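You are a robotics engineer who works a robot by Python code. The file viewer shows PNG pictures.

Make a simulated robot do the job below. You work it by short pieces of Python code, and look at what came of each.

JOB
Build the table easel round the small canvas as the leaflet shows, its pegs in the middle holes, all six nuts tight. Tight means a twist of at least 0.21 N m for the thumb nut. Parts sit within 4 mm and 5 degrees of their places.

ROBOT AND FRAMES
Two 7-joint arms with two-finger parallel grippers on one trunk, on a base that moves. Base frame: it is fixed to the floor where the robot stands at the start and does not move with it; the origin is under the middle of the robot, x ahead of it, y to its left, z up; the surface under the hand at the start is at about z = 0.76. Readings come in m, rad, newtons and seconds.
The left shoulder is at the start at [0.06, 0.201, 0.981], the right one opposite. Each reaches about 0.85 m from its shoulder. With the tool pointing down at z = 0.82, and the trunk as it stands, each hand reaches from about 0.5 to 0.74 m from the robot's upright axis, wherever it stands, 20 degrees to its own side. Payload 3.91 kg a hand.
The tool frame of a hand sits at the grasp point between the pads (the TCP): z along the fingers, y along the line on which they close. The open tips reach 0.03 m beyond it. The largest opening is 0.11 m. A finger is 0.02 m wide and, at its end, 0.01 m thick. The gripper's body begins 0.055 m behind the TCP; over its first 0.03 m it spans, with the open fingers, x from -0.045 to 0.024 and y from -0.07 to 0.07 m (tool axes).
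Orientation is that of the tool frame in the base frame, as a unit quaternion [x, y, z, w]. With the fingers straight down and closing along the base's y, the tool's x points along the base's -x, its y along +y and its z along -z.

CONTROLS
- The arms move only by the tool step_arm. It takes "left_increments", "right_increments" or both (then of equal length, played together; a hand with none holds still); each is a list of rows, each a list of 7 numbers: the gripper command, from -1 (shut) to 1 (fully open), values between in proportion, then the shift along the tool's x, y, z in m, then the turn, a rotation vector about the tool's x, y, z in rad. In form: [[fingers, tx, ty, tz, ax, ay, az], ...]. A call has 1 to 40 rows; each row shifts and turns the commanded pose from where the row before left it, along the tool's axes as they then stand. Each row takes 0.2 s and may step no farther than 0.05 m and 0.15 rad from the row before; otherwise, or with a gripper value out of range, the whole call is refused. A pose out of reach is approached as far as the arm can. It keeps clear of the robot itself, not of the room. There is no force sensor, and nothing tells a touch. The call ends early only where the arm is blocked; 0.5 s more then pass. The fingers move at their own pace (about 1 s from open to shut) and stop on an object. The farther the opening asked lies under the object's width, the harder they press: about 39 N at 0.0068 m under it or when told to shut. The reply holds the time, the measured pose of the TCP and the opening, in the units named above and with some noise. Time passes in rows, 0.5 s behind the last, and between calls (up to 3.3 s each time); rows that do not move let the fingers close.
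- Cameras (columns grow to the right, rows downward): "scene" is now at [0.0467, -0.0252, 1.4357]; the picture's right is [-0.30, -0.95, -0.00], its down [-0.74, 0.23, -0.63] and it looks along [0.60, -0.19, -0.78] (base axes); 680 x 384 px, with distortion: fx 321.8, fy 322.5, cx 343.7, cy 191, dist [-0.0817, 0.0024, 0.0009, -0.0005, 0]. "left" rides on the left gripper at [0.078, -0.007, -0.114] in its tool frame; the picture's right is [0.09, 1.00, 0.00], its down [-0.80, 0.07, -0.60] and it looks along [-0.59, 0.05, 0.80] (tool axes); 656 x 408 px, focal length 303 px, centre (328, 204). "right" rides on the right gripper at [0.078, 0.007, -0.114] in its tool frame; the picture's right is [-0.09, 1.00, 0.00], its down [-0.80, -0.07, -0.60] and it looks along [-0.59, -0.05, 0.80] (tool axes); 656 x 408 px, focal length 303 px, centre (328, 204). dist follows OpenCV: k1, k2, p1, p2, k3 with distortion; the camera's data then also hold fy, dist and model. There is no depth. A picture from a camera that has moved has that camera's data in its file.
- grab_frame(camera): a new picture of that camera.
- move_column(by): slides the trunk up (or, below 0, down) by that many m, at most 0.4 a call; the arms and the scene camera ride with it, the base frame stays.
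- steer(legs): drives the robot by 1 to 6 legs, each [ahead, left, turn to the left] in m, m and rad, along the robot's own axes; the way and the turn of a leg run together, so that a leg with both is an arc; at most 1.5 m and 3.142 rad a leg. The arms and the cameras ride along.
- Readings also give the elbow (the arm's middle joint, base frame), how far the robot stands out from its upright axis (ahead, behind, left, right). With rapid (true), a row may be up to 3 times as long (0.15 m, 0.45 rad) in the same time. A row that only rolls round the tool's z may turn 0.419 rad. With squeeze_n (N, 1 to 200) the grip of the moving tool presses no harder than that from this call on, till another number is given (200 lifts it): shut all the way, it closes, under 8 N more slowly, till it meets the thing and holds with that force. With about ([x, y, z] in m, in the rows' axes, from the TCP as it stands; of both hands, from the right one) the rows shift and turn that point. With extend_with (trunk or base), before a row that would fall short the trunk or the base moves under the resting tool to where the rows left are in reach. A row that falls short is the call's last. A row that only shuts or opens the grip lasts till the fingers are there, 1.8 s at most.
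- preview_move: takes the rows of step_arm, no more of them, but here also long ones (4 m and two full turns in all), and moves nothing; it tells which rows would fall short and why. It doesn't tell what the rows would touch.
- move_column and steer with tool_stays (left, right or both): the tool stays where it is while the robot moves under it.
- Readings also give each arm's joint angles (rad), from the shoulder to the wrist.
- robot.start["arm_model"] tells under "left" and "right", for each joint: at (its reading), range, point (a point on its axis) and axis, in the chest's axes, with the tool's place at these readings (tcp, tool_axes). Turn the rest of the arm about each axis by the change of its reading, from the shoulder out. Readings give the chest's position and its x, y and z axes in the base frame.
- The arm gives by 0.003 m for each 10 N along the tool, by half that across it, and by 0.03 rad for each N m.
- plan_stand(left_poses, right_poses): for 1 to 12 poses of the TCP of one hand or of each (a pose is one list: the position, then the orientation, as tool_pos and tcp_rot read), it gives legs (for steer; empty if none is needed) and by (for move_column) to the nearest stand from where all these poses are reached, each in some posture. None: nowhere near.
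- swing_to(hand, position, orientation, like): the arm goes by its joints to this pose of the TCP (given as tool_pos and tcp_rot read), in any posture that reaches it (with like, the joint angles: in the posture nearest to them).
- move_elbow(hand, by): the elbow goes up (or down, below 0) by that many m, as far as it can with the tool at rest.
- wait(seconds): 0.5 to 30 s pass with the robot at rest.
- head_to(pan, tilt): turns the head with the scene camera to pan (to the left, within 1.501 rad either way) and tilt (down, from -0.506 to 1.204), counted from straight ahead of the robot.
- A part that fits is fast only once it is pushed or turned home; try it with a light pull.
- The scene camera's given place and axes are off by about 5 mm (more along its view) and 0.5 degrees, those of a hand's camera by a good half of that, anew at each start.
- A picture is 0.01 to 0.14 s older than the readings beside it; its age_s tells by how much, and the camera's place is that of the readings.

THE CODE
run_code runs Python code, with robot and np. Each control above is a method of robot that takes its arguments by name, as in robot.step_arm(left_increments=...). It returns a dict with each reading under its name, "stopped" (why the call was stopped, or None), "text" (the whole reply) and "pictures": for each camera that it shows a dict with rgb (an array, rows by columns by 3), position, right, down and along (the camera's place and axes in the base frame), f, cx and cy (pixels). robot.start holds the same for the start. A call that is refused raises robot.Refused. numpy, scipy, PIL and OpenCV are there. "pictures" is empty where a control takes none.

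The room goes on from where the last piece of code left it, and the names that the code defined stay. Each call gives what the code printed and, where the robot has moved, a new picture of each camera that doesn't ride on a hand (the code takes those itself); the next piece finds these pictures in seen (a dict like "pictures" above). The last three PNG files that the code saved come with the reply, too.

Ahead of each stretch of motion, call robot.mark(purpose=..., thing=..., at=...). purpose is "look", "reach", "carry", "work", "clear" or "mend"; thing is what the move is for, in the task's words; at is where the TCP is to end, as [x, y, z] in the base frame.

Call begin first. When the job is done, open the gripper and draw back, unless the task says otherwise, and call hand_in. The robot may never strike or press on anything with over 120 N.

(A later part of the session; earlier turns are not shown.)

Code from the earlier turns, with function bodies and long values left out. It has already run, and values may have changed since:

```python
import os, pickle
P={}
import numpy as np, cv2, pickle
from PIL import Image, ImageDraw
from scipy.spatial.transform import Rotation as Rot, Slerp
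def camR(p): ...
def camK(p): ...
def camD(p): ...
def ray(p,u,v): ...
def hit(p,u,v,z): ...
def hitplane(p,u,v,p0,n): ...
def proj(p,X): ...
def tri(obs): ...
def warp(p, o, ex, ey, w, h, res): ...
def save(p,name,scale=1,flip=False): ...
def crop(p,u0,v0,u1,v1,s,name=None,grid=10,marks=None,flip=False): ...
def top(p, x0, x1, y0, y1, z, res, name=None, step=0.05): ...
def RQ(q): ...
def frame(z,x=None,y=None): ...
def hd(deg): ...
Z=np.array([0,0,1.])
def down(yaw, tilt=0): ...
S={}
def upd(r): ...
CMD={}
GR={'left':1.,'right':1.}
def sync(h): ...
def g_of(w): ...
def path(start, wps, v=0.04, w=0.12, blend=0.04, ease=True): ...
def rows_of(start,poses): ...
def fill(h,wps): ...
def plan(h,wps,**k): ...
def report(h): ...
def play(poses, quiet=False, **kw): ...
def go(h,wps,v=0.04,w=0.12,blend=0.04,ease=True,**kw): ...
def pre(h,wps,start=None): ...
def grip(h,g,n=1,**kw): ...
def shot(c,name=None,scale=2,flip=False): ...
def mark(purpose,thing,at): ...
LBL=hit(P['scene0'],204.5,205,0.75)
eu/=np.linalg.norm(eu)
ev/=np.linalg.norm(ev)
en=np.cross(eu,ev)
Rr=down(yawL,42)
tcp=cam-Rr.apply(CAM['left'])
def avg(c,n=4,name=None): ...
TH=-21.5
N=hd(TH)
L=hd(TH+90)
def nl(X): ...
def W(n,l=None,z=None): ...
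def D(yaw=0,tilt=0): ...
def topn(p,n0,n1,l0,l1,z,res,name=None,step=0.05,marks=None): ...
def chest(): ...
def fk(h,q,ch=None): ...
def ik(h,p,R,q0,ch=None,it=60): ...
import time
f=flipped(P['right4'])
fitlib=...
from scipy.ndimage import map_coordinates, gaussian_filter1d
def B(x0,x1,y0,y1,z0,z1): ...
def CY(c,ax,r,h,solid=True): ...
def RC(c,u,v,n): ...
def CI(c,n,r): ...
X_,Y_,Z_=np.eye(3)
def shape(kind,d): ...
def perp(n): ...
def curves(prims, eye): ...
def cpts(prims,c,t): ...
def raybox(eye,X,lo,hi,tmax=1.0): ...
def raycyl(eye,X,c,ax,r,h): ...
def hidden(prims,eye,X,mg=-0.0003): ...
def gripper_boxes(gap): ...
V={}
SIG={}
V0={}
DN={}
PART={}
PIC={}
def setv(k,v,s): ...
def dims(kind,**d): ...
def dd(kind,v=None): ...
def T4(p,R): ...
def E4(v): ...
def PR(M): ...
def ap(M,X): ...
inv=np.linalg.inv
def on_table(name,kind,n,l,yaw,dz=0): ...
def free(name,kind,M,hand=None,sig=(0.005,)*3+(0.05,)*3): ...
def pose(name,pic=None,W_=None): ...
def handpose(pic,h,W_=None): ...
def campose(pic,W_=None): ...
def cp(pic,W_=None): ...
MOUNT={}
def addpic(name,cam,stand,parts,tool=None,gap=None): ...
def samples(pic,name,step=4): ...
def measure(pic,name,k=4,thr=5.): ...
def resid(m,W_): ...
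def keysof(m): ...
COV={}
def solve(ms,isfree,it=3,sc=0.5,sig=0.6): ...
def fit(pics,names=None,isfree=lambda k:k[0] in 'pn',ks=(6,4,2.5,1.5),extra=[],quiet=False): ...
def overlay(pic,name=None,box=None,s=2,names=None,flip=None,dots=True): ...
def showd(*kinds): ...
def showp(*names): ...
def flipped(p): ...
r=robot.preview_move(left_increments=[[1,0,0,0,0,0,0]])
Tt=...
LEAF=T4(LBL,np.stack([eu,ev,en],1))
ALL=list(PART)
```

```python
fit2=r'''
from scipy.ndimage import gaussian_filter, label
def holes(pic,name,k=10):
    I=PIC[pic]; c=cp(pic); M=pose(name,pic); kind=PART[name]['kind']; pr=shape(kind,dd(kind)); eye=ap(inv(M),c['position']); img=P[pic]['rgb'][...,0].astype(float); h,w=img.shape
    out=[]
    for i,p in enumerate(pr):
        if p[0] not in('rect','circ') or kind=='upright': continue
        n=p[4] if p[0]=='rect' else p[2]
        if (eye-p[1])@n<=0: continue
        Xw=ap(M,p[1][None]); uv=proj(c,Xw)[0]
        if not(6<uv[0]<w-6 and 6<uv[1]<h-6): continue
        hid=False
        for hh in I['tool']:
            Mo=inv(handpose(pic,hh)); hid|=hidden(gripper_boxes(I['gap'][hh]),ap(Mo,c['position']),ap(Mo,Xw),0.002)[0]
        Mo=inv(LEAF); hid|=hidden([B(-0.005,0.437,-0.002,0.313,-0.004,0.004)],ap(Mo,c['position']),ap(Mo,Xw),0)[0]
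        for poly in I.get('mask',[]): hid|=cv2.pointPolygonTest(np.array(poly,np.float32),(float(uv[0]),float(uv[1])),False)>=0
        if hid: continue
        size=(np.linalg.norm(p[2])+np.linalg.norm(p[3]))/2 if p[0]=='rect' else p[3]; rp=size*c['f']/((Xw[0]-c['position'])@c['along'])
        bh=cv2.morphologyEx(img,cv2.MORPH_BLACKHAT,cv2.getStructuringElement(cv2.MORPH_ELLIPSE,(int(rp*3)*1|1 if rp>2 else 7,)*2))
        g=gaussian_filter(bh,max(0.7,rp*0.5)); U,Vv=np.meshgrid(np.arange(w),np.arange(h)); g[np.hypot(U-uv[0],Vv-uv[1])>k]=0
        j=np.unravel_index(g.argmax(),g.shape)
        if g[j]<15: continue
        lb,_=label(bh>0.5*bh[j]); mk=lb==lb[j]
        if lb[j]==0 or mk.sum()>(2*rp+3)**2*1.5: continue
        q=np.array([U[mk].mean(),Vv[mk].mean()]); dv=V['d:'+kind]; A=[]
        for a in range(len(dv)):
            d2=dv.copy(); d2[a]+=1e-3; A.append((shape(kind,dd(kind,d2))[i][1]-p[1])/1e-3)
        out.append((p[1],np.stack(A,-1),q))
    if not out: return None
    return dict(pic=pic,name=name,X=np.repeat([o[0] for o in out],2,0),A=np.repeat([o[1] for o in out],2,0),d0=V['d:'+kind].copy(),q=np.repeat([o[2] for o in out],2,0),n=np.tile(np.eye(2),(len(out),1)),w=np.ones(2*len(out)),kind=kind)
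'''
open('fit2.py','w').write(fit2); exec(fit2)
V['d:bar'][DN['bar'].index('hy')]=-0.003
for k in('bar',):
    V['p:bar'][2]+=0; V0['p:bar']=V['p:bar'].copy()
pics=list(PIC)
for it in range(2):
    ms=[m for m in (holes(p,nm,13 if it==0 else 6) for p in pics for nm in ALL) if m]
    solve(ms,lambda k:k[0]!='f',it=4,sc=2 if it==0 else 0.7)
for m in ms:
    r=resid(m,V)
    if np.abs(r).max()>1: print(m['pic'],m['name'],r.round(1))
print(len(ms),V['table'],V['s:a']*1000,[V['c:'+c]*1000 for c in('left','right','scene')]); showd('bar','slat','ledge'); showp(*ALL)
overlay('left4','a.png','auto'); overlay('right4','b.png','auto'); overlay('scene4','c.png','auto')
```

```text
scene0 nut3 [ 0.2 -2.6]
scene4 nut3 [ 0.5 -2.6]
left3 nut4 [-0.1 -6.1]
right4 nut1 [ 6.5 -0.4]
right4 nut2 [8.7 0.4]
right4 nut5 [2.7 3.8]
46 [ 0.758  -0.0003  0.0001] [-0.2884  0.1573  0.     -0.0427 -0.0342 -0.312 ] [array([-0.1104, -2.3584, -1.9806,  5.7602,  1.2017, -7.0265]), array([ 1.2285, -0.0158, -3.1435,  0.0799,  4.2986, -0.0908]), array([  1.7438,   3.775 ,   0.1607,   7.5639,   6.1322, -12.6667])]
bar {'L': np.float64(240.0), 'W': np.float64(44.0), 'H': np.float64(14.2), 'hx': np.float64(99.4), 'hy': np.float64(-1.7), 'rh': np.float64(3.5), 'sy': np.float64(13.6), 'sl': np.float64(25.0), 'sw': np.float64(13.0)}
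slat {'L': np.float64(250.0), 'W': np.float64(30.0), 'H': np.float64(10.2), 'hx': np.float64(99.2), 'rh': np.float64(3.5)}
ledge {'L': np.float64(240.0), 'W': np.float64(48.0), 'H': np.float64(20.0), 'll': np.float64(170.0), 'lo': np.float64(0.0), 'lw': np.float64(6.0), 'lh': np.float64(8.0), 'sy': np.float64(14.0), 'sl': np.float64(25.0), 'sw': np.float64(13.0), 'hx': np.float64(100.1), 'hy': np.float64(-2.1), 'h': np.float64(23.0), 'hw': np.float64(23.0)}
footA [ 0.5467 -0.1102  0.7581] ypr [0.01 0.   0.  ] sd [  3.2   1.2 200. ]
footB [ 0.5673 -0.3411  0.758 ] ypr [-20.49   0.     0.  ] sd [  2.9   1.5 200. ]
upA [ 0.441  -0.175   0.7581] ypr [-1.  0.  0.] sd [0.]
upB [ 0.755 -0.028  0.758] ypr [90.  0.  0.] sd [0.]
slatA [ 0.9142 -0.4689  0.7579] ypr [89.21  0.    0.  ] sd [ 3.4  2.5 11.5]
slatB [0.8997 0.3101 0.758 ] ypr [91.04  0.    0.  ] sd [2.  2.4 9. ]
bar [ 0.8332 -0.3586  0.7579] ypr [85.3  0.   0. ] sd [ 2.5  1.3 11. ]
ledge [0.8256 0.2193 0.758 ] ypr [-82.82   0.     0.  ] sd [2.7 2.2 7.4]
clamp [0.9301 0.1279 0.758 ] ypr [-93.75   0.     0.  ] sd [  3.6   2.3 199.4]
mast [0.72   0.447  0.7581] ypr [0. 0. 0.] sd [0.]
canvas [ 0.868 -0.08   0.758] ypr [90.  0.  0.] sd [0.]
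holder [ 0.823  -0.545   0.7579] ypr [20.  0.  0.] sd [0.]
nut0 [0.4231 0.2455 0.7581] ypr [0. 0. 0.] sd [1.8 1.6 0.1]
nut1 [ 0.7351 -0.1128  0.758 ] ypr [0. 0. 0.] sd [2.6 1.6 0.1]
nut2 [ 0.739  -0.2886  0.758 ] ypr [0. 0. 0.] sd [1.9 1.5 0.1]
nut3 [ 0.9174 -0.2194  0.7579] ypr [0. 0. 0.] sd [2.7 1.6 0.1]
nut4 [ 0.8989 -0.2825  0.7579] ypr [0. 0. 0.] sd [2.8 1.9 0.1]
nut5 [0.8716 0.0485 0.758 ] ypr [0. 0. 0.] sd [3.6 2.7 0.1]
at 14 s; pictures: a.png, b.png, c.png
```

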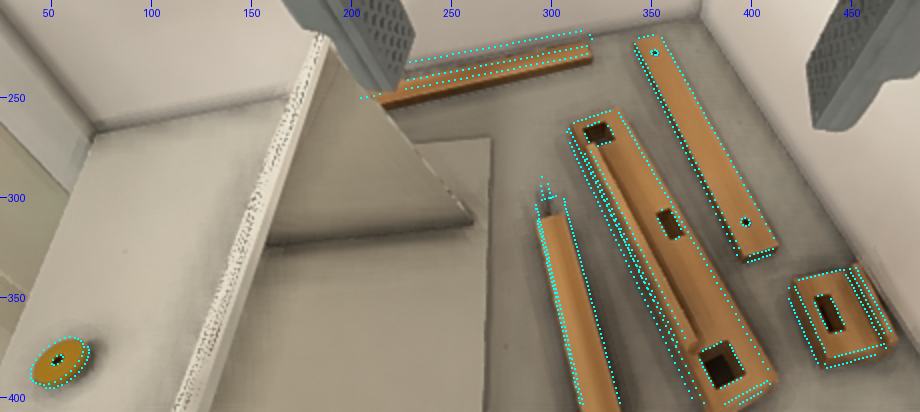

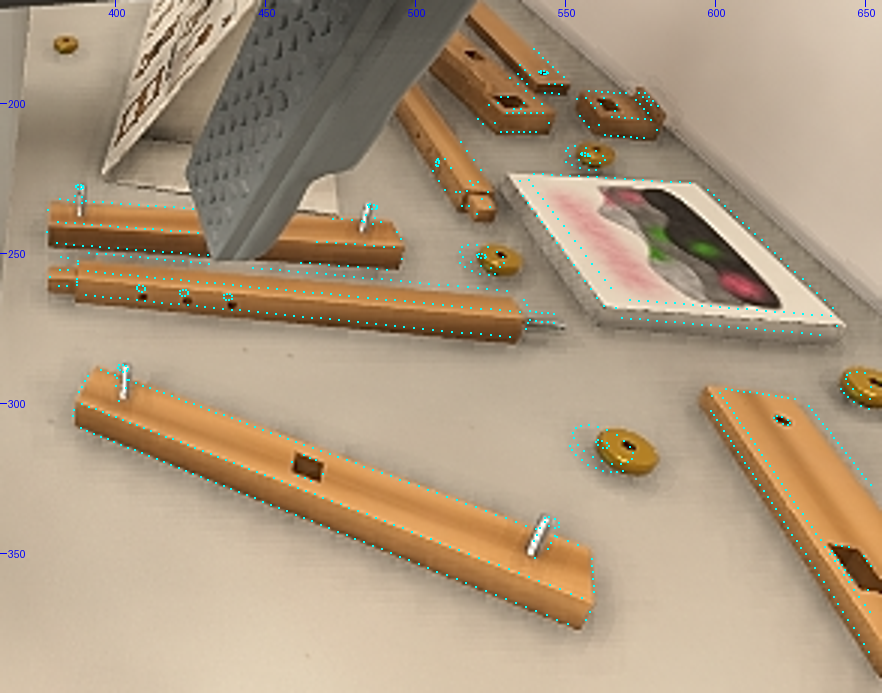

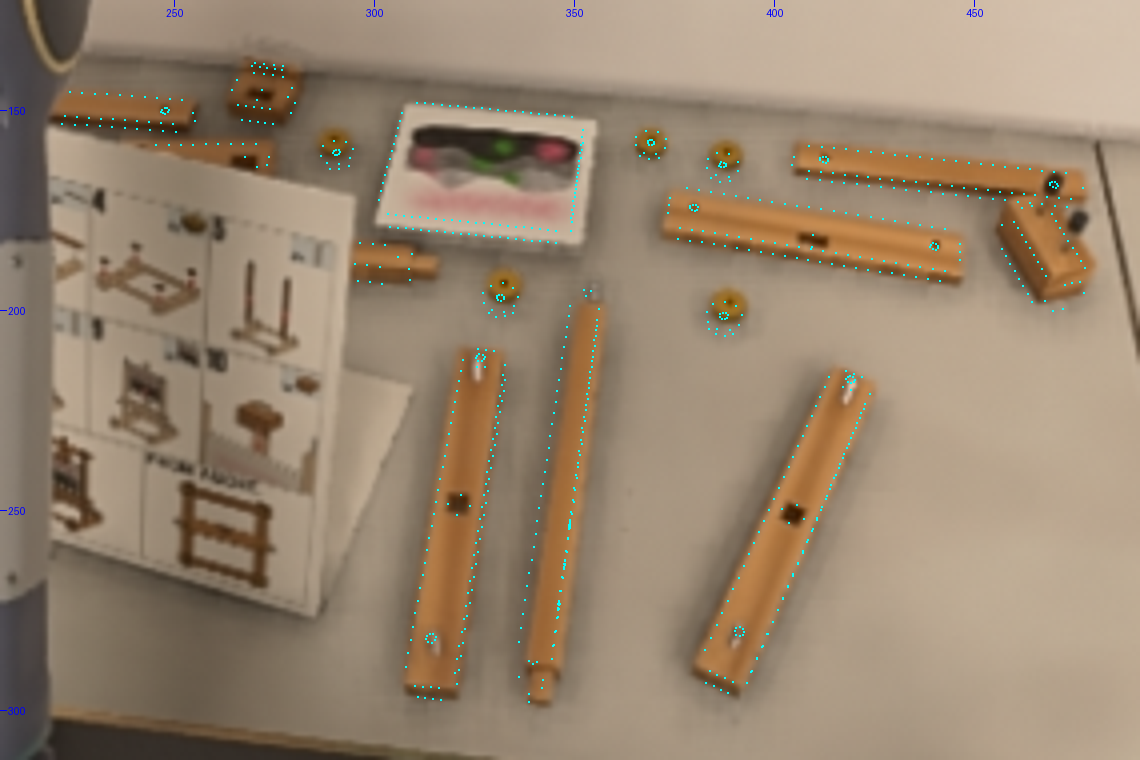

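```python
def setd(kind,sig=None,**d):
    for k,v in d.items():
        i=DN[kind].index(k); V['d:'+kind][i]=v; V0['d:'+kind][i]=v
        if sig: SIG['d:'+kind][i]=sig
def showd(*kinds):
    for k in kinds: print(k,' '.join('%s=%.1f'%(a,b*1000) for a,b in dd(k).items()))
setv('table',[0.759,0,0],[0.003,0.0005,0.0005])
on_table('upA','upright',0.437,-0.182,-0.8); on_table('upB','upright',0.752,-0.038,90)
on_table('mast','mast',0.715,0.43,0); on_table('canvas','canvas',0.868,-0.086,90)
setd('canvas',L=.17,W=.135); setd('ledge',lo=.006,W=.05); setd('nut',h=.007,hc=.004); setd('clamp',lh=.01,sy=-.01); setd('bar',H=.014,W=.046)
for nm,(u,v) in dict(nut1=(529,250.5),nut2=(571,314),nut5=(560.5,215)).items():
    X=nl(hit(flipped(cp('right4')),u,v,0.77)); V['p:'+nm][:2]=X[:2]
X=nl(hit(cp('scene4'),387.5,160.5,0.77)); V['p:nut4'][:2]=X[:2]
X=nl(hit(cp('scene4'),369,157.5,0.77)); V['p:nut3'][:2]=X[:2]
t0=time.time()
ms=fit(pics,isfree=lambda k:k[0]=='p',ks=(5,3))
mh=[m for m in (holes(p,nm,3) for p in pics for nm in ALL) if m]
ms=fit(pics,isfree=lambda k:k[0]!='f',ks=(3,2.5,2,1.5),extra=mh)
print(time.time()-t0)
print(V['table'],V['s:a']*1000,[V['c:'+c]*1000 for c in('left','right','scene')]); showd(*DN); showp(*ALL)
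for p in pics: print(p,V['n:'+p]*1000)
overlay('left4','a.png','auto'); overlay('right4','b.png','auto'); overlay('scene4','c.png','auto')
```

```text
scene0 256 med|r| 0.29; scene2 240 med|r| 0.32; left0 391 med|r| 0.80; right0 352 med|r| 0.44; scene4 407 med|r| 0.42; left3 336 med|r| 0.32; right3 487 med|r| 0.75; left4 623 med|r| 0.50; right4 768 med|r| 0.52; 
scene0 247 med|r| 0.12; scene2 240 med|r| 0.16; left0 390 med|r| 0.11; right0 358 med|r| 0.10; scene4 413 med|r| 0.14; left3 353 med|r| 0.11; right3 496 med|r| 0.10; left4 608 med|r| 0.09; right4 781 med|r| 0.13; 
24.65197515487671
[ 0.757   0.0001 -0.0002] [-0.3561 -0.1343 -0.2121  0.1108  0.1007  0.8924] [array([-1.1762, -3.1693, -3.1907,  2.6201,  5.8952, -6.0227]), array([ 0.8623, -0.8615, -3.8826, -1.6065,  5.7758,  0.9473]), array([  3.4827,   2.4817,   1.2575,   5.6646,   3.4941, -13.5743])]
foot L=259.7 W=33.6 H=21.1 sx=105.2 rs=1.9 hs=23.2 m=14.7 my=14.8 mx=0.4
slat L=250.0 W=30.3 H=11.1 hx=99.8 rh=3.2
bar L=243.4 W=44.4 H=13.6 hx=99.9 hy=-6.9 rh=3.3 sy=9.4 sl=24.8 sw=12.9
upright L=292.6 a=21.6 w=22.2 t=13.7 ty=13.9 tl=18.5 rs=2.8 hs=25.8 h0=73.3 hp=30.2 rh=3.0
ledge L=243.0 W=50.7 H=23.5 ll=170.0 lo=6.1 lw=6.1 lh=8.0 sy=12.8 sl=24.4 sw=12.5 hx=99.7 hy=-3.6 h=22.6 hw=22.6
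clamp L=53.9 W=45.6 H=19.6 lw=6.6 lh=14.6 sy=-8.0 sl=24.7 sw=12.4
mast L=240.0 W=24.1 H=11.2
canvas L=169.6 W=139.3 H=17.1
holder L=79.8 W=39.5 H=39.0
nut r=13.2 h=8.8 hc=4.5 rc=7.0 rh=3.0
peg r=5.0 h=12.0 rs=2.5 ls=45.0
footA [ 0.5463 -0.1091  0.7569] ypr [1.34 0.   0.  ] sd [0.5 0.5 1.9]
footB [ 0.5671 -0.3399  0.757 ] ypr [-21.04   0.     0.  ] sd [0.4 0.5 2.2]
upA [ 0.4374 -0.1817  0.7569] ypr [-0.57  0.    0.  ] sd [1.  0.5 1.7]
upB [ 0.7553 -0.039   0.7569] ypr [90.84  0.    0.  ] sd [0.7 1.1 2.2]
slatA [ 0.9165 -0.4682  0.757 ] ypr [89.59  0.    0.  ] sd [1.  0.9 3.8]
slatB [0.8987 0.312  0.7569] ypr [91.11  0.    0.  ] sd [1.  1.1 3.4]
bar [ 0.8298 -0.3571  0.757 ] ypr [85.77  0.    0.  ] sd [0.6 0.6 2.6]
ledge [0.8253 0.2194 0.7569] ypr [-82.5   0.    0. ] sd [0.9 0.9 2.3]
clamp [0.9298 0.1288 0.7569] ypr [-96.61   0.     0.  ] sd [0.9 0.8 9.1]
mast [0.7113 0.4311 0.7568] ypr [2.13 0.   0.  ] sd [2.1 1.4 6.1]
canvas [ 0.8592 -0.0851  0.7569] ypr [90.24  0.    0.  ] sd [0.8 0.7 3.9]
holder [ 0.8331 -0.5445  0.757 ] ypr [20.94  0.    0.  ] sd [0.9 0.8 9.9]
nut0 [0.4219 0.2448 0.7568] ypr [-0.  0.  0.] sd [0.9 0.8 0.1]
nut1 [ 0.7463 -0.1135  0.7569] ypr [0. 0. 0.] sd [0.7 0.7 0.1]
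nut2 [ 0.7496 -0.2908  0.757 ] ypr [0. 0. 0.] sd [0.6 0.6 0.1]
nut3 [ 0.9158 -0.2176  0.757 ] ypr [0. 0. 0.] sd [0.8 0.8 0.1]
nut4 [ 0.9101 -0.2834  0.757 ] ypr [0. 0. 0.] sd [0.8 0.8 0.1]
nut5 [0.8804 0.0526 0.7569] ypr [-0.  0.  0.] sd [1.2 1.4 0.1]
scene0 [ 0.0196  0.0014  0.0058 -0.0363  0.114   0.0966]
scene2 [-0.0111  0.0035 -0.0408  0.2181  0.0486 -0.1762]
left0 [ 0.0086 -0.0144  0.036   0.0084  0.1573  0.1295]
right0 [-0.0199  0.0146  0.0718 -0.2815  0.0462 -0.1744]
scene4 [ 0.0041  0.0041  0.0367 -0.1253 -0.1276 -0.0562]
left3 [ 0.0015  0.0352 -0.0207 -0.2071 -0.0293 -0.3364]
right3 [ 0.0721  0.0349 -0.0217 -0.2928  0.6849 -0.1733]
left4 [ 0.0331 -0.0364 -0.0221  0.1535 -0.1014 -0.0351]
right4 [-0.023  -0.0382 -0.0763  0.4463 -0.8025  0.2812]
at 14 s; pictures: a.png, b.png, c.png
```

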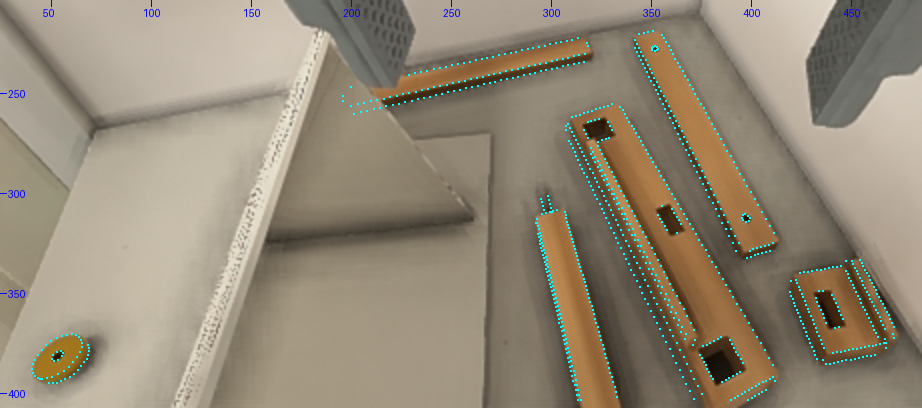

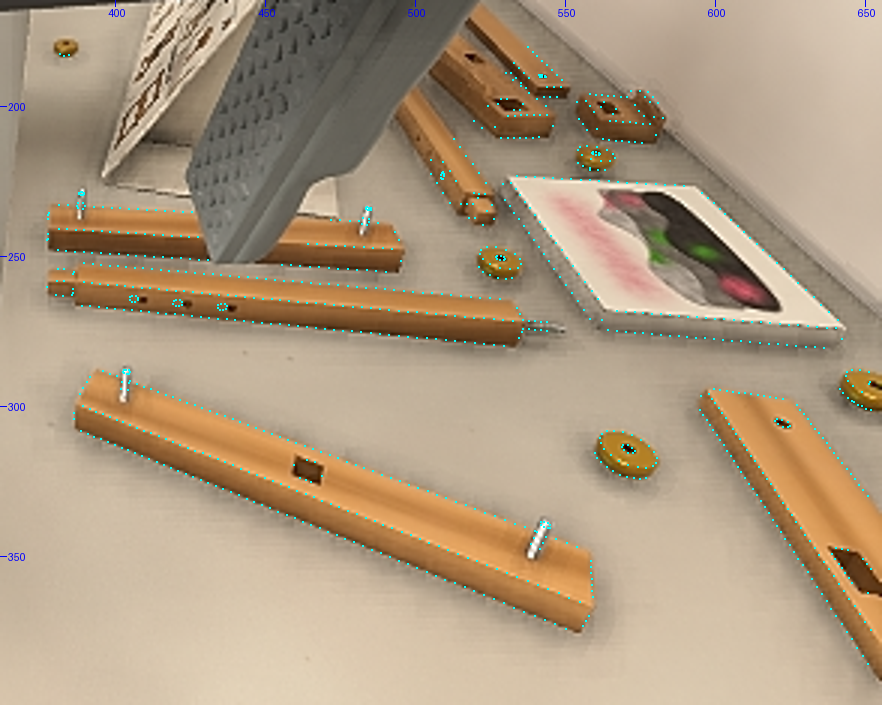

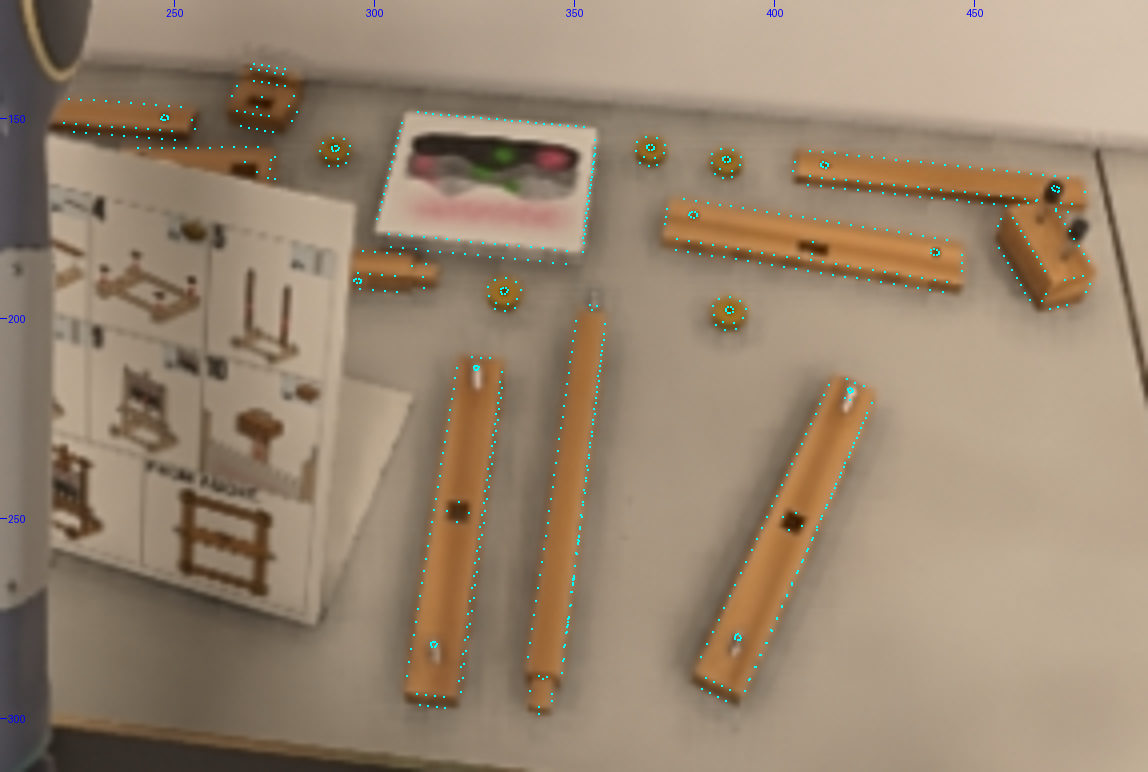

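```python
addpic('scene3','scene','b',[]); addpic('left1','left','a',[])
crop(flipped(P['left4']),340,155,520,330,6,'a.png')
crop(P['scene3'],100,0,200,110,7,'b.png')
crop(P['scene0'],170,0,250,110,7,'c.png')
```

```text
at 14 s; pictures: a.png, b.png, c.png
```

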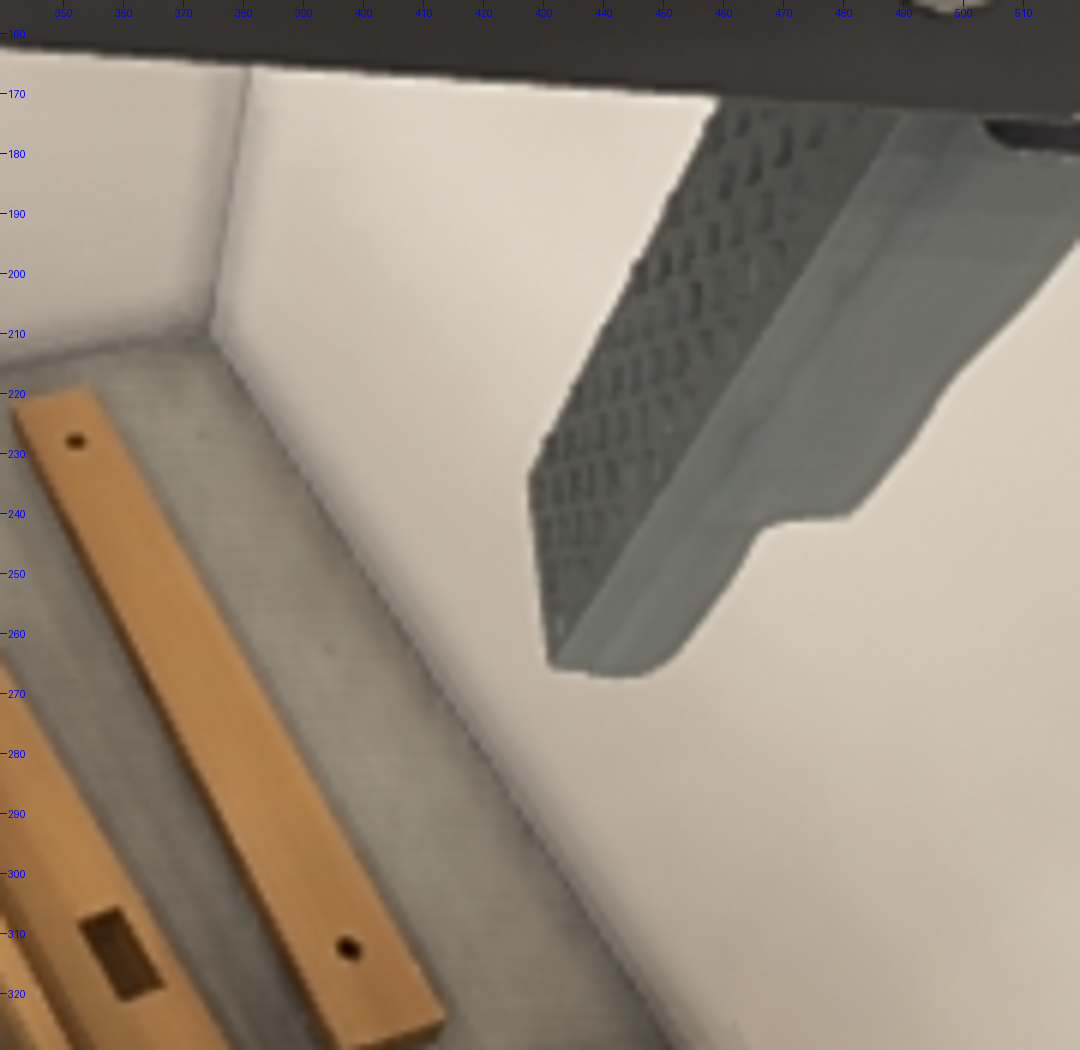

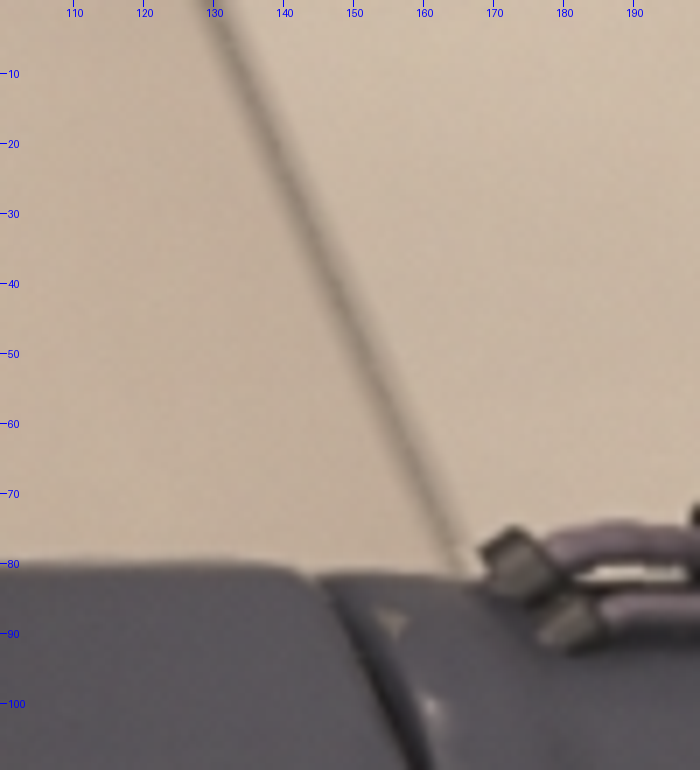

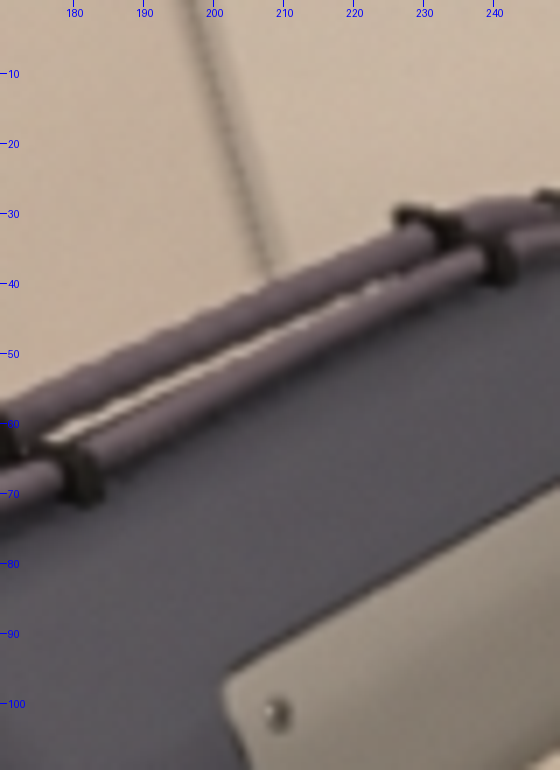

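```python
f4=flipped(cp('left4'))
obs=[(f4,380.8,167),(f4,374.8,205),(cp('scene3'),131.5,4),(cp('scene3'),163,76),(cp('scene0'),197,2),(cp('scene0'),207,36)]
A=[];b=[]
for p,u,v in obs:
    d=nl(ray(p,u,v)); o=nl(p['position']); n_=np.array([-d[1],d[0]]); n_/=np.linalg.norm(n_); A.append(n_); b.append(n_@o[:2])
x=np.linalg.lstsq(np.array(A),np.array(b),rcond=None)[0]; print('corner',x,np.array(A)@x-b)
for uv in[(375,212),(345,214.5),(420,280),(450,327),(505,405),(72,269),(165,249)]: print(uv,nl(hit(f4,*uv,0.757)))
s4=cp('scene4')
for uv in[(300,140.5),(480,158),(514,330),(250,303.5),(308,219),(285,276.5)]: print(uv,nl(hit(s4,*uv,0.757)))
# stand's plate, leaflet's top
for uv in[(270,271),(267,405),(235,274)]: print(uv,nl(hit(f4,*uv,0.76)))
print(tri([(cp('scene0'),382,113),(cp('scene3'),295.5,171.5),(cp('left0'),18,295)]))
print(tri([(cp('scene0'),360.5,238),(cp('left0'),222,35),(cp('right0'),484.5,134),(cp('scene3'),285.5,276)]))
# gripper outline in tool axes (front face x=0.024)
for k,uvs in(('left4',[(89,91),(567,106),(122,148),(520,174),(143.5,128),(219.5,132.5),(415.5,145.5),(500.5,150.5),(583,128),(95,82),(560,107)]),):
    c=flipped(cp(k)); Tt=handpose(k,'left')
    for uv in uvs: print(uv,ap(inv(Tt),hitplane(c,*uv,ap(Tt,[0.024,0,0]),Tt[:3,0])))
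    for uv in [(222,247),(431,265),(428,234),(232,219)]: print('tip',uv,ap(inv(Tt),hitplane(c,*uv,ap(Tt,[0.0,0,0.03]),Tt[:3,2])))
```

```text
corner [0.9739 0.4712] [-0.0002 -0.      0.0006 -0.0002 -0.0004  0.0001]
(375, 212) [0.9692 0.4568 0.757 ]
(345, 214.5) [0.9008 0.4666 0.757 ]
(420, 280) [0.9736 0.2648 0.757 ]
(450, 327) [0.9741 0.1727 0.757 ]
(505, 405) [0.9813 0.0597 0.757 ]
(72, 269) [0.3756 0.4566 0.757 ]
(165, 249) [0.5301 0.4634 0.757 ]
(300, 140.5) [0.9821 0.041  0.757 ]
(480, 158) [ 0.9797 -0.6139  0.757 ]
(514, 330) [ 0.3873 -0.6225  0.757 ]
(250, 303.5) [0.3786 0.0504 0.757 ]
(308, 219) [ 0.6507 -0.0512  0.757 ]
(285, 276.5) [ 0.4625 -0.023   0.757 ]
(270, 271) [0.7179 0.3543 0.76  ]
(267, 405) [0.6836 0.1449 0.76  ]
(235, 274) [0.6568 0.3644 0.76  ]
(array([ 0.5491, -0.271 ,  1.0205]), [[-0.4, -0.4], [0.2, 0.1], [-0.4, -1.1]])
(array([ 0.4182, -0.1923,  0.7627]), [[-0.3, 0.2], [-1.1, 0.4], [-0.1, 0.9], [-0.1, 0.6]])
(89, 91) [ 0.024   0.0541 -0.0725]
(567, 106) [ 0.024  -0.0532 -0.0756]
(122, 148) [ 0.024   0.0566 -0.0539]
(520, 174) [ 0.024  -0.0542 -0.0544]
(143.5, 128) [ 0.024  0.046 -0.062]
(219.5, 132.5) [ 0.024   0.0253 -0.0621]
(415.5, 145.5) [ 0.024 -0.025 -0.062]
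(500.5, 150.5) [ 0.024  -0.0457 -0.0622]
(583, 128) [ 0.024  -0.0598 -0.0703]
(95, 82) [ 0.024  0.051 -0.075]
(560, 107) [ 0.024  -0.052  -0.0753]
tip (222, 247) [0.0112 0.0552 0.03  ]
tip (431, 265) [ 0.0111 -0.0552  0.03  ]
tip (428, 234) [-0.0074 -0.0555  0.03  ]
tip (232, 219) [-0.0069  0.0548  0.03  ]
at 14 s; pictures: none, as the robot has not moved
```

```python
lib4=r'''
NOW=[]; STAND=['b']; CNT=[10]
def tool(h):
    p=robot.grab_frame(camera=h)['pictures'][h]; U,_,Vt=np.linalg.svd(camR(p)); return T4(p['position'],U@Vt)@inv(MOUNT[h])
def look(*cams,n=3):
    CNT[0]+=1; tl={h:tool(h) for h in('left','right')}; out=[]
    for c in cams:
        nm=c+str(CNT[0]); avg(c,n,nm); addpic(nm,c,STAND[0],NOW,tl,{h:S[h+'_gap'] for h in tl}); PIC[nm]['cmd']=dict(CMD); PIC[nm]['read']={h:S[h] for h in tl}; PIC[nm]['q']={h:S[h+'_q'] for h in tl}; out.append(nm)
    return out if len(out)>1 else out[0]
def err(h,say=True):
    p,R=PR(tool(h)); e=p-CMD[h][0]; a=(R*CMD[h][1].inv()).as_rotvec()
    if say: print(h,'at',nl(p),'true-cmd mm',(nl(e)*1000).round(2),'deg',np.degrees(nl(a)).round(2),'true-read',(nl(p-S[h][0])*1000).round(2))
    return e,a
def comp(h,p,R):
    e,a=err(h,False); return np.array(p)-e,Rot.from_rotvec(-a)*R
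def swap(old,new):
    NOW[NOW.index(old)]=new
def yawof(nm):
    M=pose(nm); return np.degrees(np.arctan2(M[1,0],M[0,0]))-TH
def keep():
    pickle.dump(dict(V=V,V0=V0,SIG=SIG,DN=DN,PART=PART,PIC=PIC,NOW=NOW,CMD=CMD,GR=GR,MOUNT=MOUNT,CNT=CNT),open('state.pkl','wb'))
def hold(h,old,new,sig=(0.002,)*3+(0.03,)*3):
    free(new,PART[old]['kind'],inv(tool(h))@pose(old),hand=h,sig=sig); swap(old,new)
def cams(): print('table',V['table'],*[(c,(V['c:'+c]*1000).round(2)) for c in('left','right','scene')],sep='\n')
def showh(nm):
    M=PART[nm]['M']@E4(V['p:'+nm]); print(nm,'in hand',(M[:3,3]*1000).round(2),'axes',M[:3,:3].T.round(4).tolist(),'moved',(V['p:'+nm]*1000).round(2),'sd',(COV.get('p:'+nm,np.zeros(1))*1000).round(2))
def inhand(nm): return PART[nm]['M']@E4(V['p:'+nm])
'''
open('lib4.py','w').write(lib4); exec(lib4)
NOW[:]=ALL; setd('upright',h0=.079); setd('foot',rs=.0028)
GLOB=list(pics)
c=pose('footB')[:3,3]; RB=D(yawof('footB'))
hov=c+Z*0.125
mark('reach','foot',c+Z*0.034)
go('right',[(hov+Z*0.06-N*0.03,D(0,5),g_of(0.07)),(hov,RB,g_of(0.06))],w=0.145)
err('right')
k=look('right'); GLOB.append(k)
fit([k],isfree=lambda k:k[0]=='n',ks=(4,2)); print(V['n:'+k]*1000)
overlay(k,'a.png')
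```

```text
right pos [ 0.4026 -0.5233  0.8809] err mm [-0.5  0.8 -1.1] rot err deg [-0.15 -0.07  0.45] gap 0.0595 q [-0.44  0.96 -0.42  1.74 -0.02  0.55  0.56] t 18.8
right at [ 0.5664 -0.3392  0.88  ] true-cmd mm [-0.66  0.71 -1.98] deg [-0.26 -0.1   0.37] true-read [ 0.07  0.16 -0.92]
right11 504 med|r| 0.17; 
[-0.166  -1.0809  0.1345  1.2203  0.0995  1.3626]
at 19 s; pictures: scene, a.png
```

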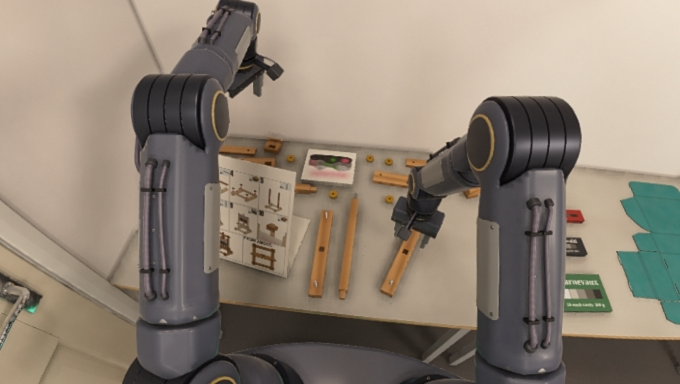

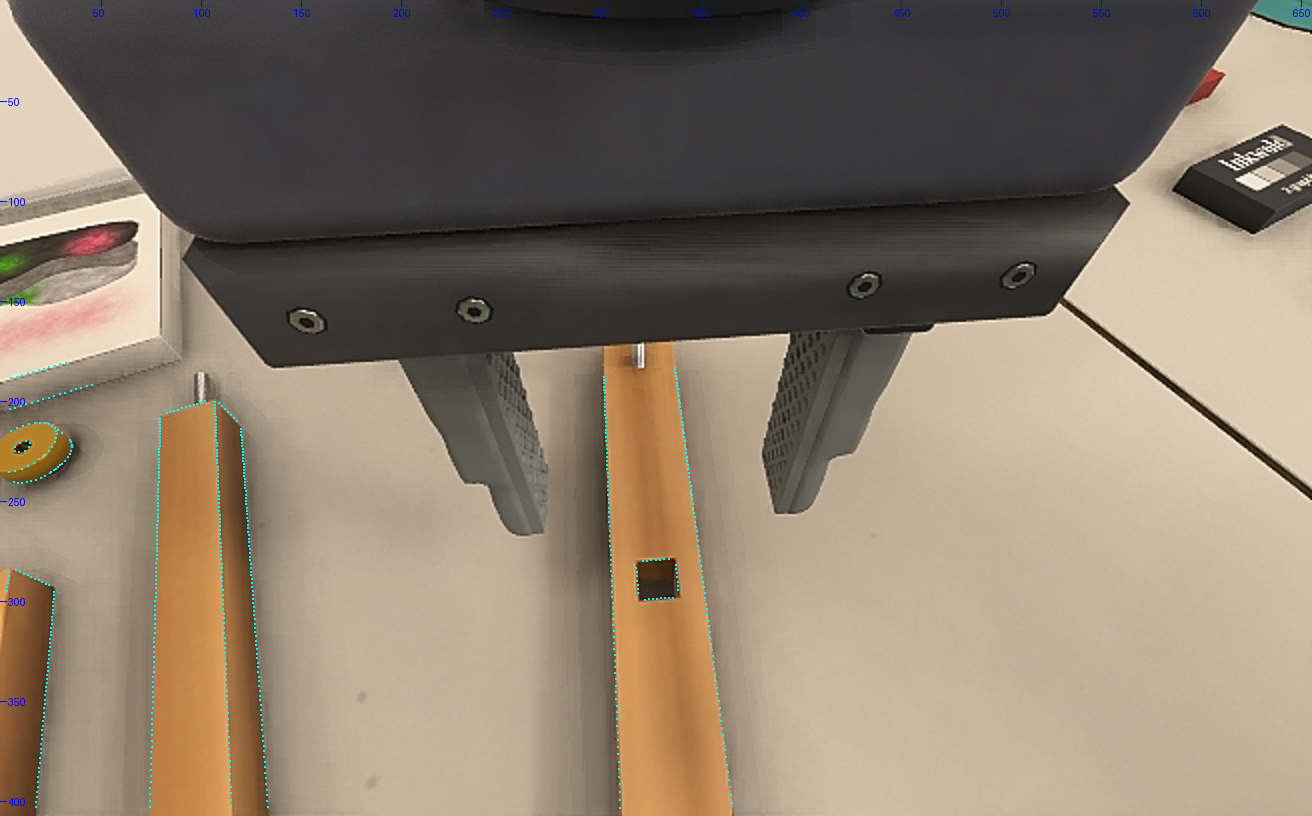

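```python
err('right')
def gripper_boxes(gap):
    o=[B(-0.047,0.0255,-0.058,0.058,-0.2,-0.053)]
    for s in(-1,1):
        for (z0,z1,th,hw) in((0.008,0.031,0.0125,0.0118),(-0.06,0.012,0.021,0.0135),(-0.075,-0.048,0.022,0.02)):
            y=sorted([s*(gap/2-0.0008),s*(gap/2+th)]); o.append(B(-hw,hw,y[0],y[1],z0,z1))
    return o
ms=fit(GLOB,isfree=lambda k:k[0]!='f',ks=(2.5,1.5,1.5)); cams(); showd('foot','upright','nut'); showp('footA','footB')
c=pose('footB')[:3,3]; RB=D(yawof('footB'))
p,R=comp('right',c+Z*0.034,RB)
go('right',[(p,R)],v=0.025); err('right')
k=look('right'); GLOB.append(k); fit([k],isfree=lambda k:k[0]=='n',ks=(4,2)); print(V['n:'+k]*1000)
overlay(k,'a.png')
```

```text
right at [ 0.5664 -0.3392  0.88  ] true-cmd mm [-0.66  0.71 -1.98] deg [-0.26 -0.1   0.37] true-read [ 0.07  0.16 -0.92]
scene0 247 med|r| 0.12; scene2 240 med|r| 0.17; left0 421 med|r| 0.11; right0 370 med|r| 0.10; scene4 416 med|r| 0.14; left3 353 med|r| 0.11; right3 567 med|r| 0.10; left4 609 med|r| 0.09; right4 775 med|r| 0.12; right11 566 med|r| 0.13; 
table
[ 0.7574  0.0003 -0.0001]
('left', array([-1.39, -2.82, -3.48,  1.9 ,  6.83, -5.89]))
('right', array([ 0.44, -0.11, -3.77, -1.16,  6.21,  0.71]))
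('scene', array([  3.44,   1.61,   1.03,   5.37,   3.24, -14.01]))
foot L=259.7 W=33.7 H=21.1 sx=105.4 rs=2.3 hs=22.5 m=15.0 my=15.1 mx=0.5
upright L=292.1 a=21.6 w=22.1 t=13.7 ty=13.9 tl=18.8 rs=3.0 hs=26.6 h0=79.2 hp=30.2 rh=2.8
nut r=13.2 h=8.8 hc=4.5 rc=7.0 rh=3.0
footA [ 0.5466 -0.1087  0.7574] ypr [1.38 0.   0.  ] sd [0.4 0.4 1.6]
footB [ 0.5676 -0.3395  0.7574] ypr [-20.98   0.     0.  ] sd [0.3 0.3 1.8]
right pos [ 0.4039 -0.5262  0.7938] err mm [-0.1 -1.4  0.4] rot err deg [-0.09  0.18  0.04] gap 0.0595 q [-0.33  1.18 -0.37  1.66  0.    0.39  0.55] t 20.5
right at [ 0.5681 -0.3406  0.7933] true-cmd mm [-0.12 -0.35 -0.13] deg [-0.13  0.   -0.08] true-read [-0.52  0.98 -0.51]
right12 362 med|r| 0.28; 
[ 0.6024 -0.7736  0.624   1.2249  0.3032 -2.4587]
at 20 s; pictures: scene, a.png
```

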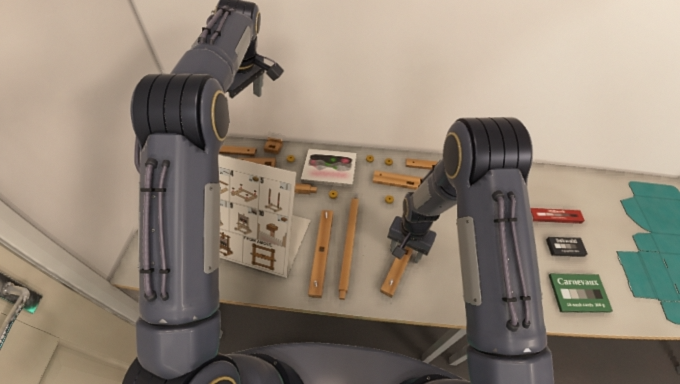

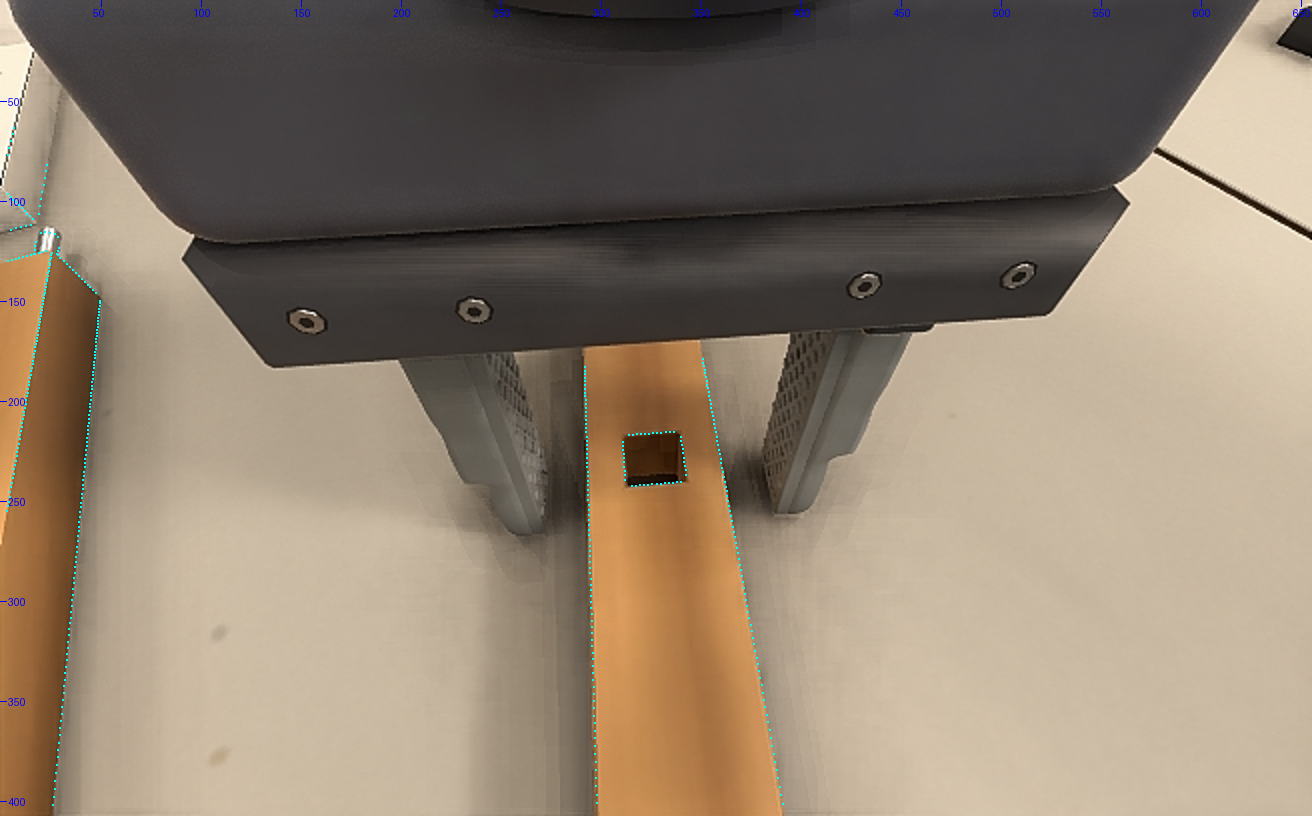

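```python
for k in GLOB:
    if PIC[k]['cam']!='scene': SIG['n:'+k][:]=[0.0007]*3+[0.002]*3
ms=fit(GLOB,isfree=lambda k:k[0]!='f',ks=(2.5,1.5,1.5)); cams(); showd('foot','upright','nut'); showp('footA','footB')
def poseerr(k):
    I=PIC[k]; h=I['cam']; p,R=PR(handpose(k,h)); o=k
    for nm,(p2,R2) in (('cam',PR(I['tool'][h])),)+((('read',I['read'][h]),('cmd',I['cmd'][h])) if 'read' in I else ()):
        o+=' | -%s %s %s'%(nm,(nl(p-p2)*1000).round(2),np.degrees(nl((R*R2.inv()).as_rotvec())).round(2))
    print(o,'sd',(COV['n:'+k][:3]*1000).round(2))
for k in GLOB:
    if PIC[k]['cam']!='scene': poseerr(k)
```

```text
scene0 246 med|r| 0.12; scene2 236 med|r| 0.16; left0 416 med|r| 0.11; right0 376 med|r| 0.09; scene4 416 med|r| 0.14; left3 354 med|r| 0.10; right3 567 med|r| 0.09; left4 611 med|r| 0.09; right4 770 med|r| 0.12; right11 568 med|r| 0.12; right12 361 med|r| 0.19; 
table
[ 0.7572  0.0004 -0.    ]
('left', array([-1.34, -2.67, -2.86,  2.43,  5.11, -5.26]))
('right', array([ 0.58, -0.38, -3.41, -0.91,  5.22,  1.48]))
('scene', array([  2.71,   1.54,   1.55,   5.43,   4.24, -12.8 ]))
foot L=259.7 W=33.6 H=21.1 sx=105.5 rs=2.3 hs=22.5 m=15.0 my=15.1 mx=0.4
upright L=291.9 a=21.8 w=22.0 t=13.7 ty=13.9 tl=18.8 rs=3.0 hs=26.8 h0=79.2 hp=30.2 rh=2.8
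nut r=13.2 h=8.8 hc=4.5 rc=7.0 rh=3.0
footA [ 0.5472 -0.1085  0.7572] ypr [1.26 0.   0.  ] sd [0.7 0.6 2.1]
footB [ 0.5678 -0.3393  0.7572] ypr [-21.1   0.    0. ] sd [0.5 0.5 2.1]
left0 | -cam [ 0.03  0.77 -0.19] [-0.02  0.01  0.03] sd [0.63 0.63 0.59]
right0 | -cam [ 0.45  0.91 -0.1 ] [0.05 0.02 0.06] sd [0.6  0.6  0.55]
left3 | -cam [ 0.09  0.2  -0.07] [ 0.02 -0.01  0.08] sd [0.65 0.64 0.61]
right3 | -cam [0.06 0.61 0.11] [0.08 0.05 0.  ] sd [0.58 0.55 0.61]
left4 | -cam [ 0.25 -0.28  0.17] [-0.01 -0.05  0.  ] sd [0.64 0.65 0.6 ]
right4 | -cam [ 0.07 -0.15  0.35] [ 0.1  -0.   -0.04] sd [0.65 0.65 0.56]
right11 | -cam [ 0.06 -0.1   0.1 ] [ 0.    0.01 -0.09] | -read [ 0.13  0.05 -0.82] [-0.15  0.03 -0.16] | -cmd [-0.59  0.61 -1.88] [-0.26 -0.08  0.28] sd [0.46 0.44 0.46]
right12 | -cam [-0.67 -0.35 -0.41] [-0.05  0.05  0.09] | -read [-1.18  0.63 -0.91] [-0.02 -0.08 -0.02] | -cmd [-0.79 -0.7  -0.54] [-0.17  0.06  0.02] sd [0.46 0.44 0.48]
at 20 s; pictures: none, as the robot has not moved
```

```python
grip('right',g_of(0.02)); err('right')
hold('right','footB','footBh')
k=look('right'); PIC[k]['parts']=['footBh']
fit([k],isfree=lambda k:k[0]=='p',ks=(4,2,1.5)); showh('footBh')
EC=np.array([0.585,-0.44]); TZ=V['table'][0]
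def target(nm,M): return PR(M@inv(inhand(nm)))
def flat(n,l,z,yaw): return T4(W(n,l,z),Rot.from_euler('z',TH+yaw,degrees=True))
p,R=target('footBh',flat(EC[0],EC[1]+0.1,TZ,0)); R=D(0)
mark('carry','foot',p)
go('right',[(CMD['right'][0]+Z*0.015,),(p+Z*0.015,R),(p+Z*0.003,R)],v=0.015,w=0.08,blend=0.015); err('right')
k2=look('right'); PIC[k2]['parts']=['footBh']
fit([k2],isfree=lambda k:k[0]=='p',ks=(3,2,1.5)); showh('footBh'); showp('footBh')
overlay(k2,'a.png')
```

```text
right pos [ 0.404  -0.526   0.7942] err mm [-0.  -1.2  0.8] rot err deg [-0.05  0.29  0.04] gap 0.0332 q [-0.33  1.17 -0.37  1.66  0.    0.4   0.55] t 21.2
right at [ 0.5681 -0.3403  0.7937] true-cmd mm [-0.12 -0.09  0.3 ] deg [-0.13  0.06 -0.08] true-read [-0.53  1.02 -0.47]
right13 125 med|r| 0.15; 
footBh in hand [-0.63  0.24 36.17] axes [[-0.9996, 0.0052, -0.0279], [0.0051, 1.0, 0.0057], [0.0279, 0.0055, -0.9996]] moved [  1.18  -0.51   0.36  -4.41 -24.48  -0.61] sd [ 0.3   0.47  0.53 22.74 10.24  2.05]
right pos [ 0.4194 -0.5328  0.7961] err mm [-0.5 -1.5 -0.3] rot err deg [-0.2   0.16 -0.06] gap 0.0331 q [-0.28  1.17 -0.31  1.6  -0.15  0.45  0.29] t 23.2
right at [ 0.5853 -0.3427  0.7957] true-cmd mm [-0.13 -2.22 -0.68] deg [-0.34 -0.04 -0.1 ] true-read [-0.24 -0.64 -0.4 ]
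right14 127 med|r| 0.15; 
footBh in hand [-0.55  0.21 36.64] axes [[-0.9999, 0.0047, -0.0164], [0.0046, 1.0, 0.006], [0.0165, 0.0059, -0.9998]] moved [  1.1   -0.53  -0.11  -4.72 -13.04  -1.14] sd [ 0.3   0.48  0.54 23.08 10.69  2.03]
footBh [ 0.586  -0.342   0.7595] ypr [ 0.21 -0.87 -0.59] sd [ 0.3  0.5  0.5 23.1 10.7  2. ]
at 23 s; pictures: scene, a.png
```

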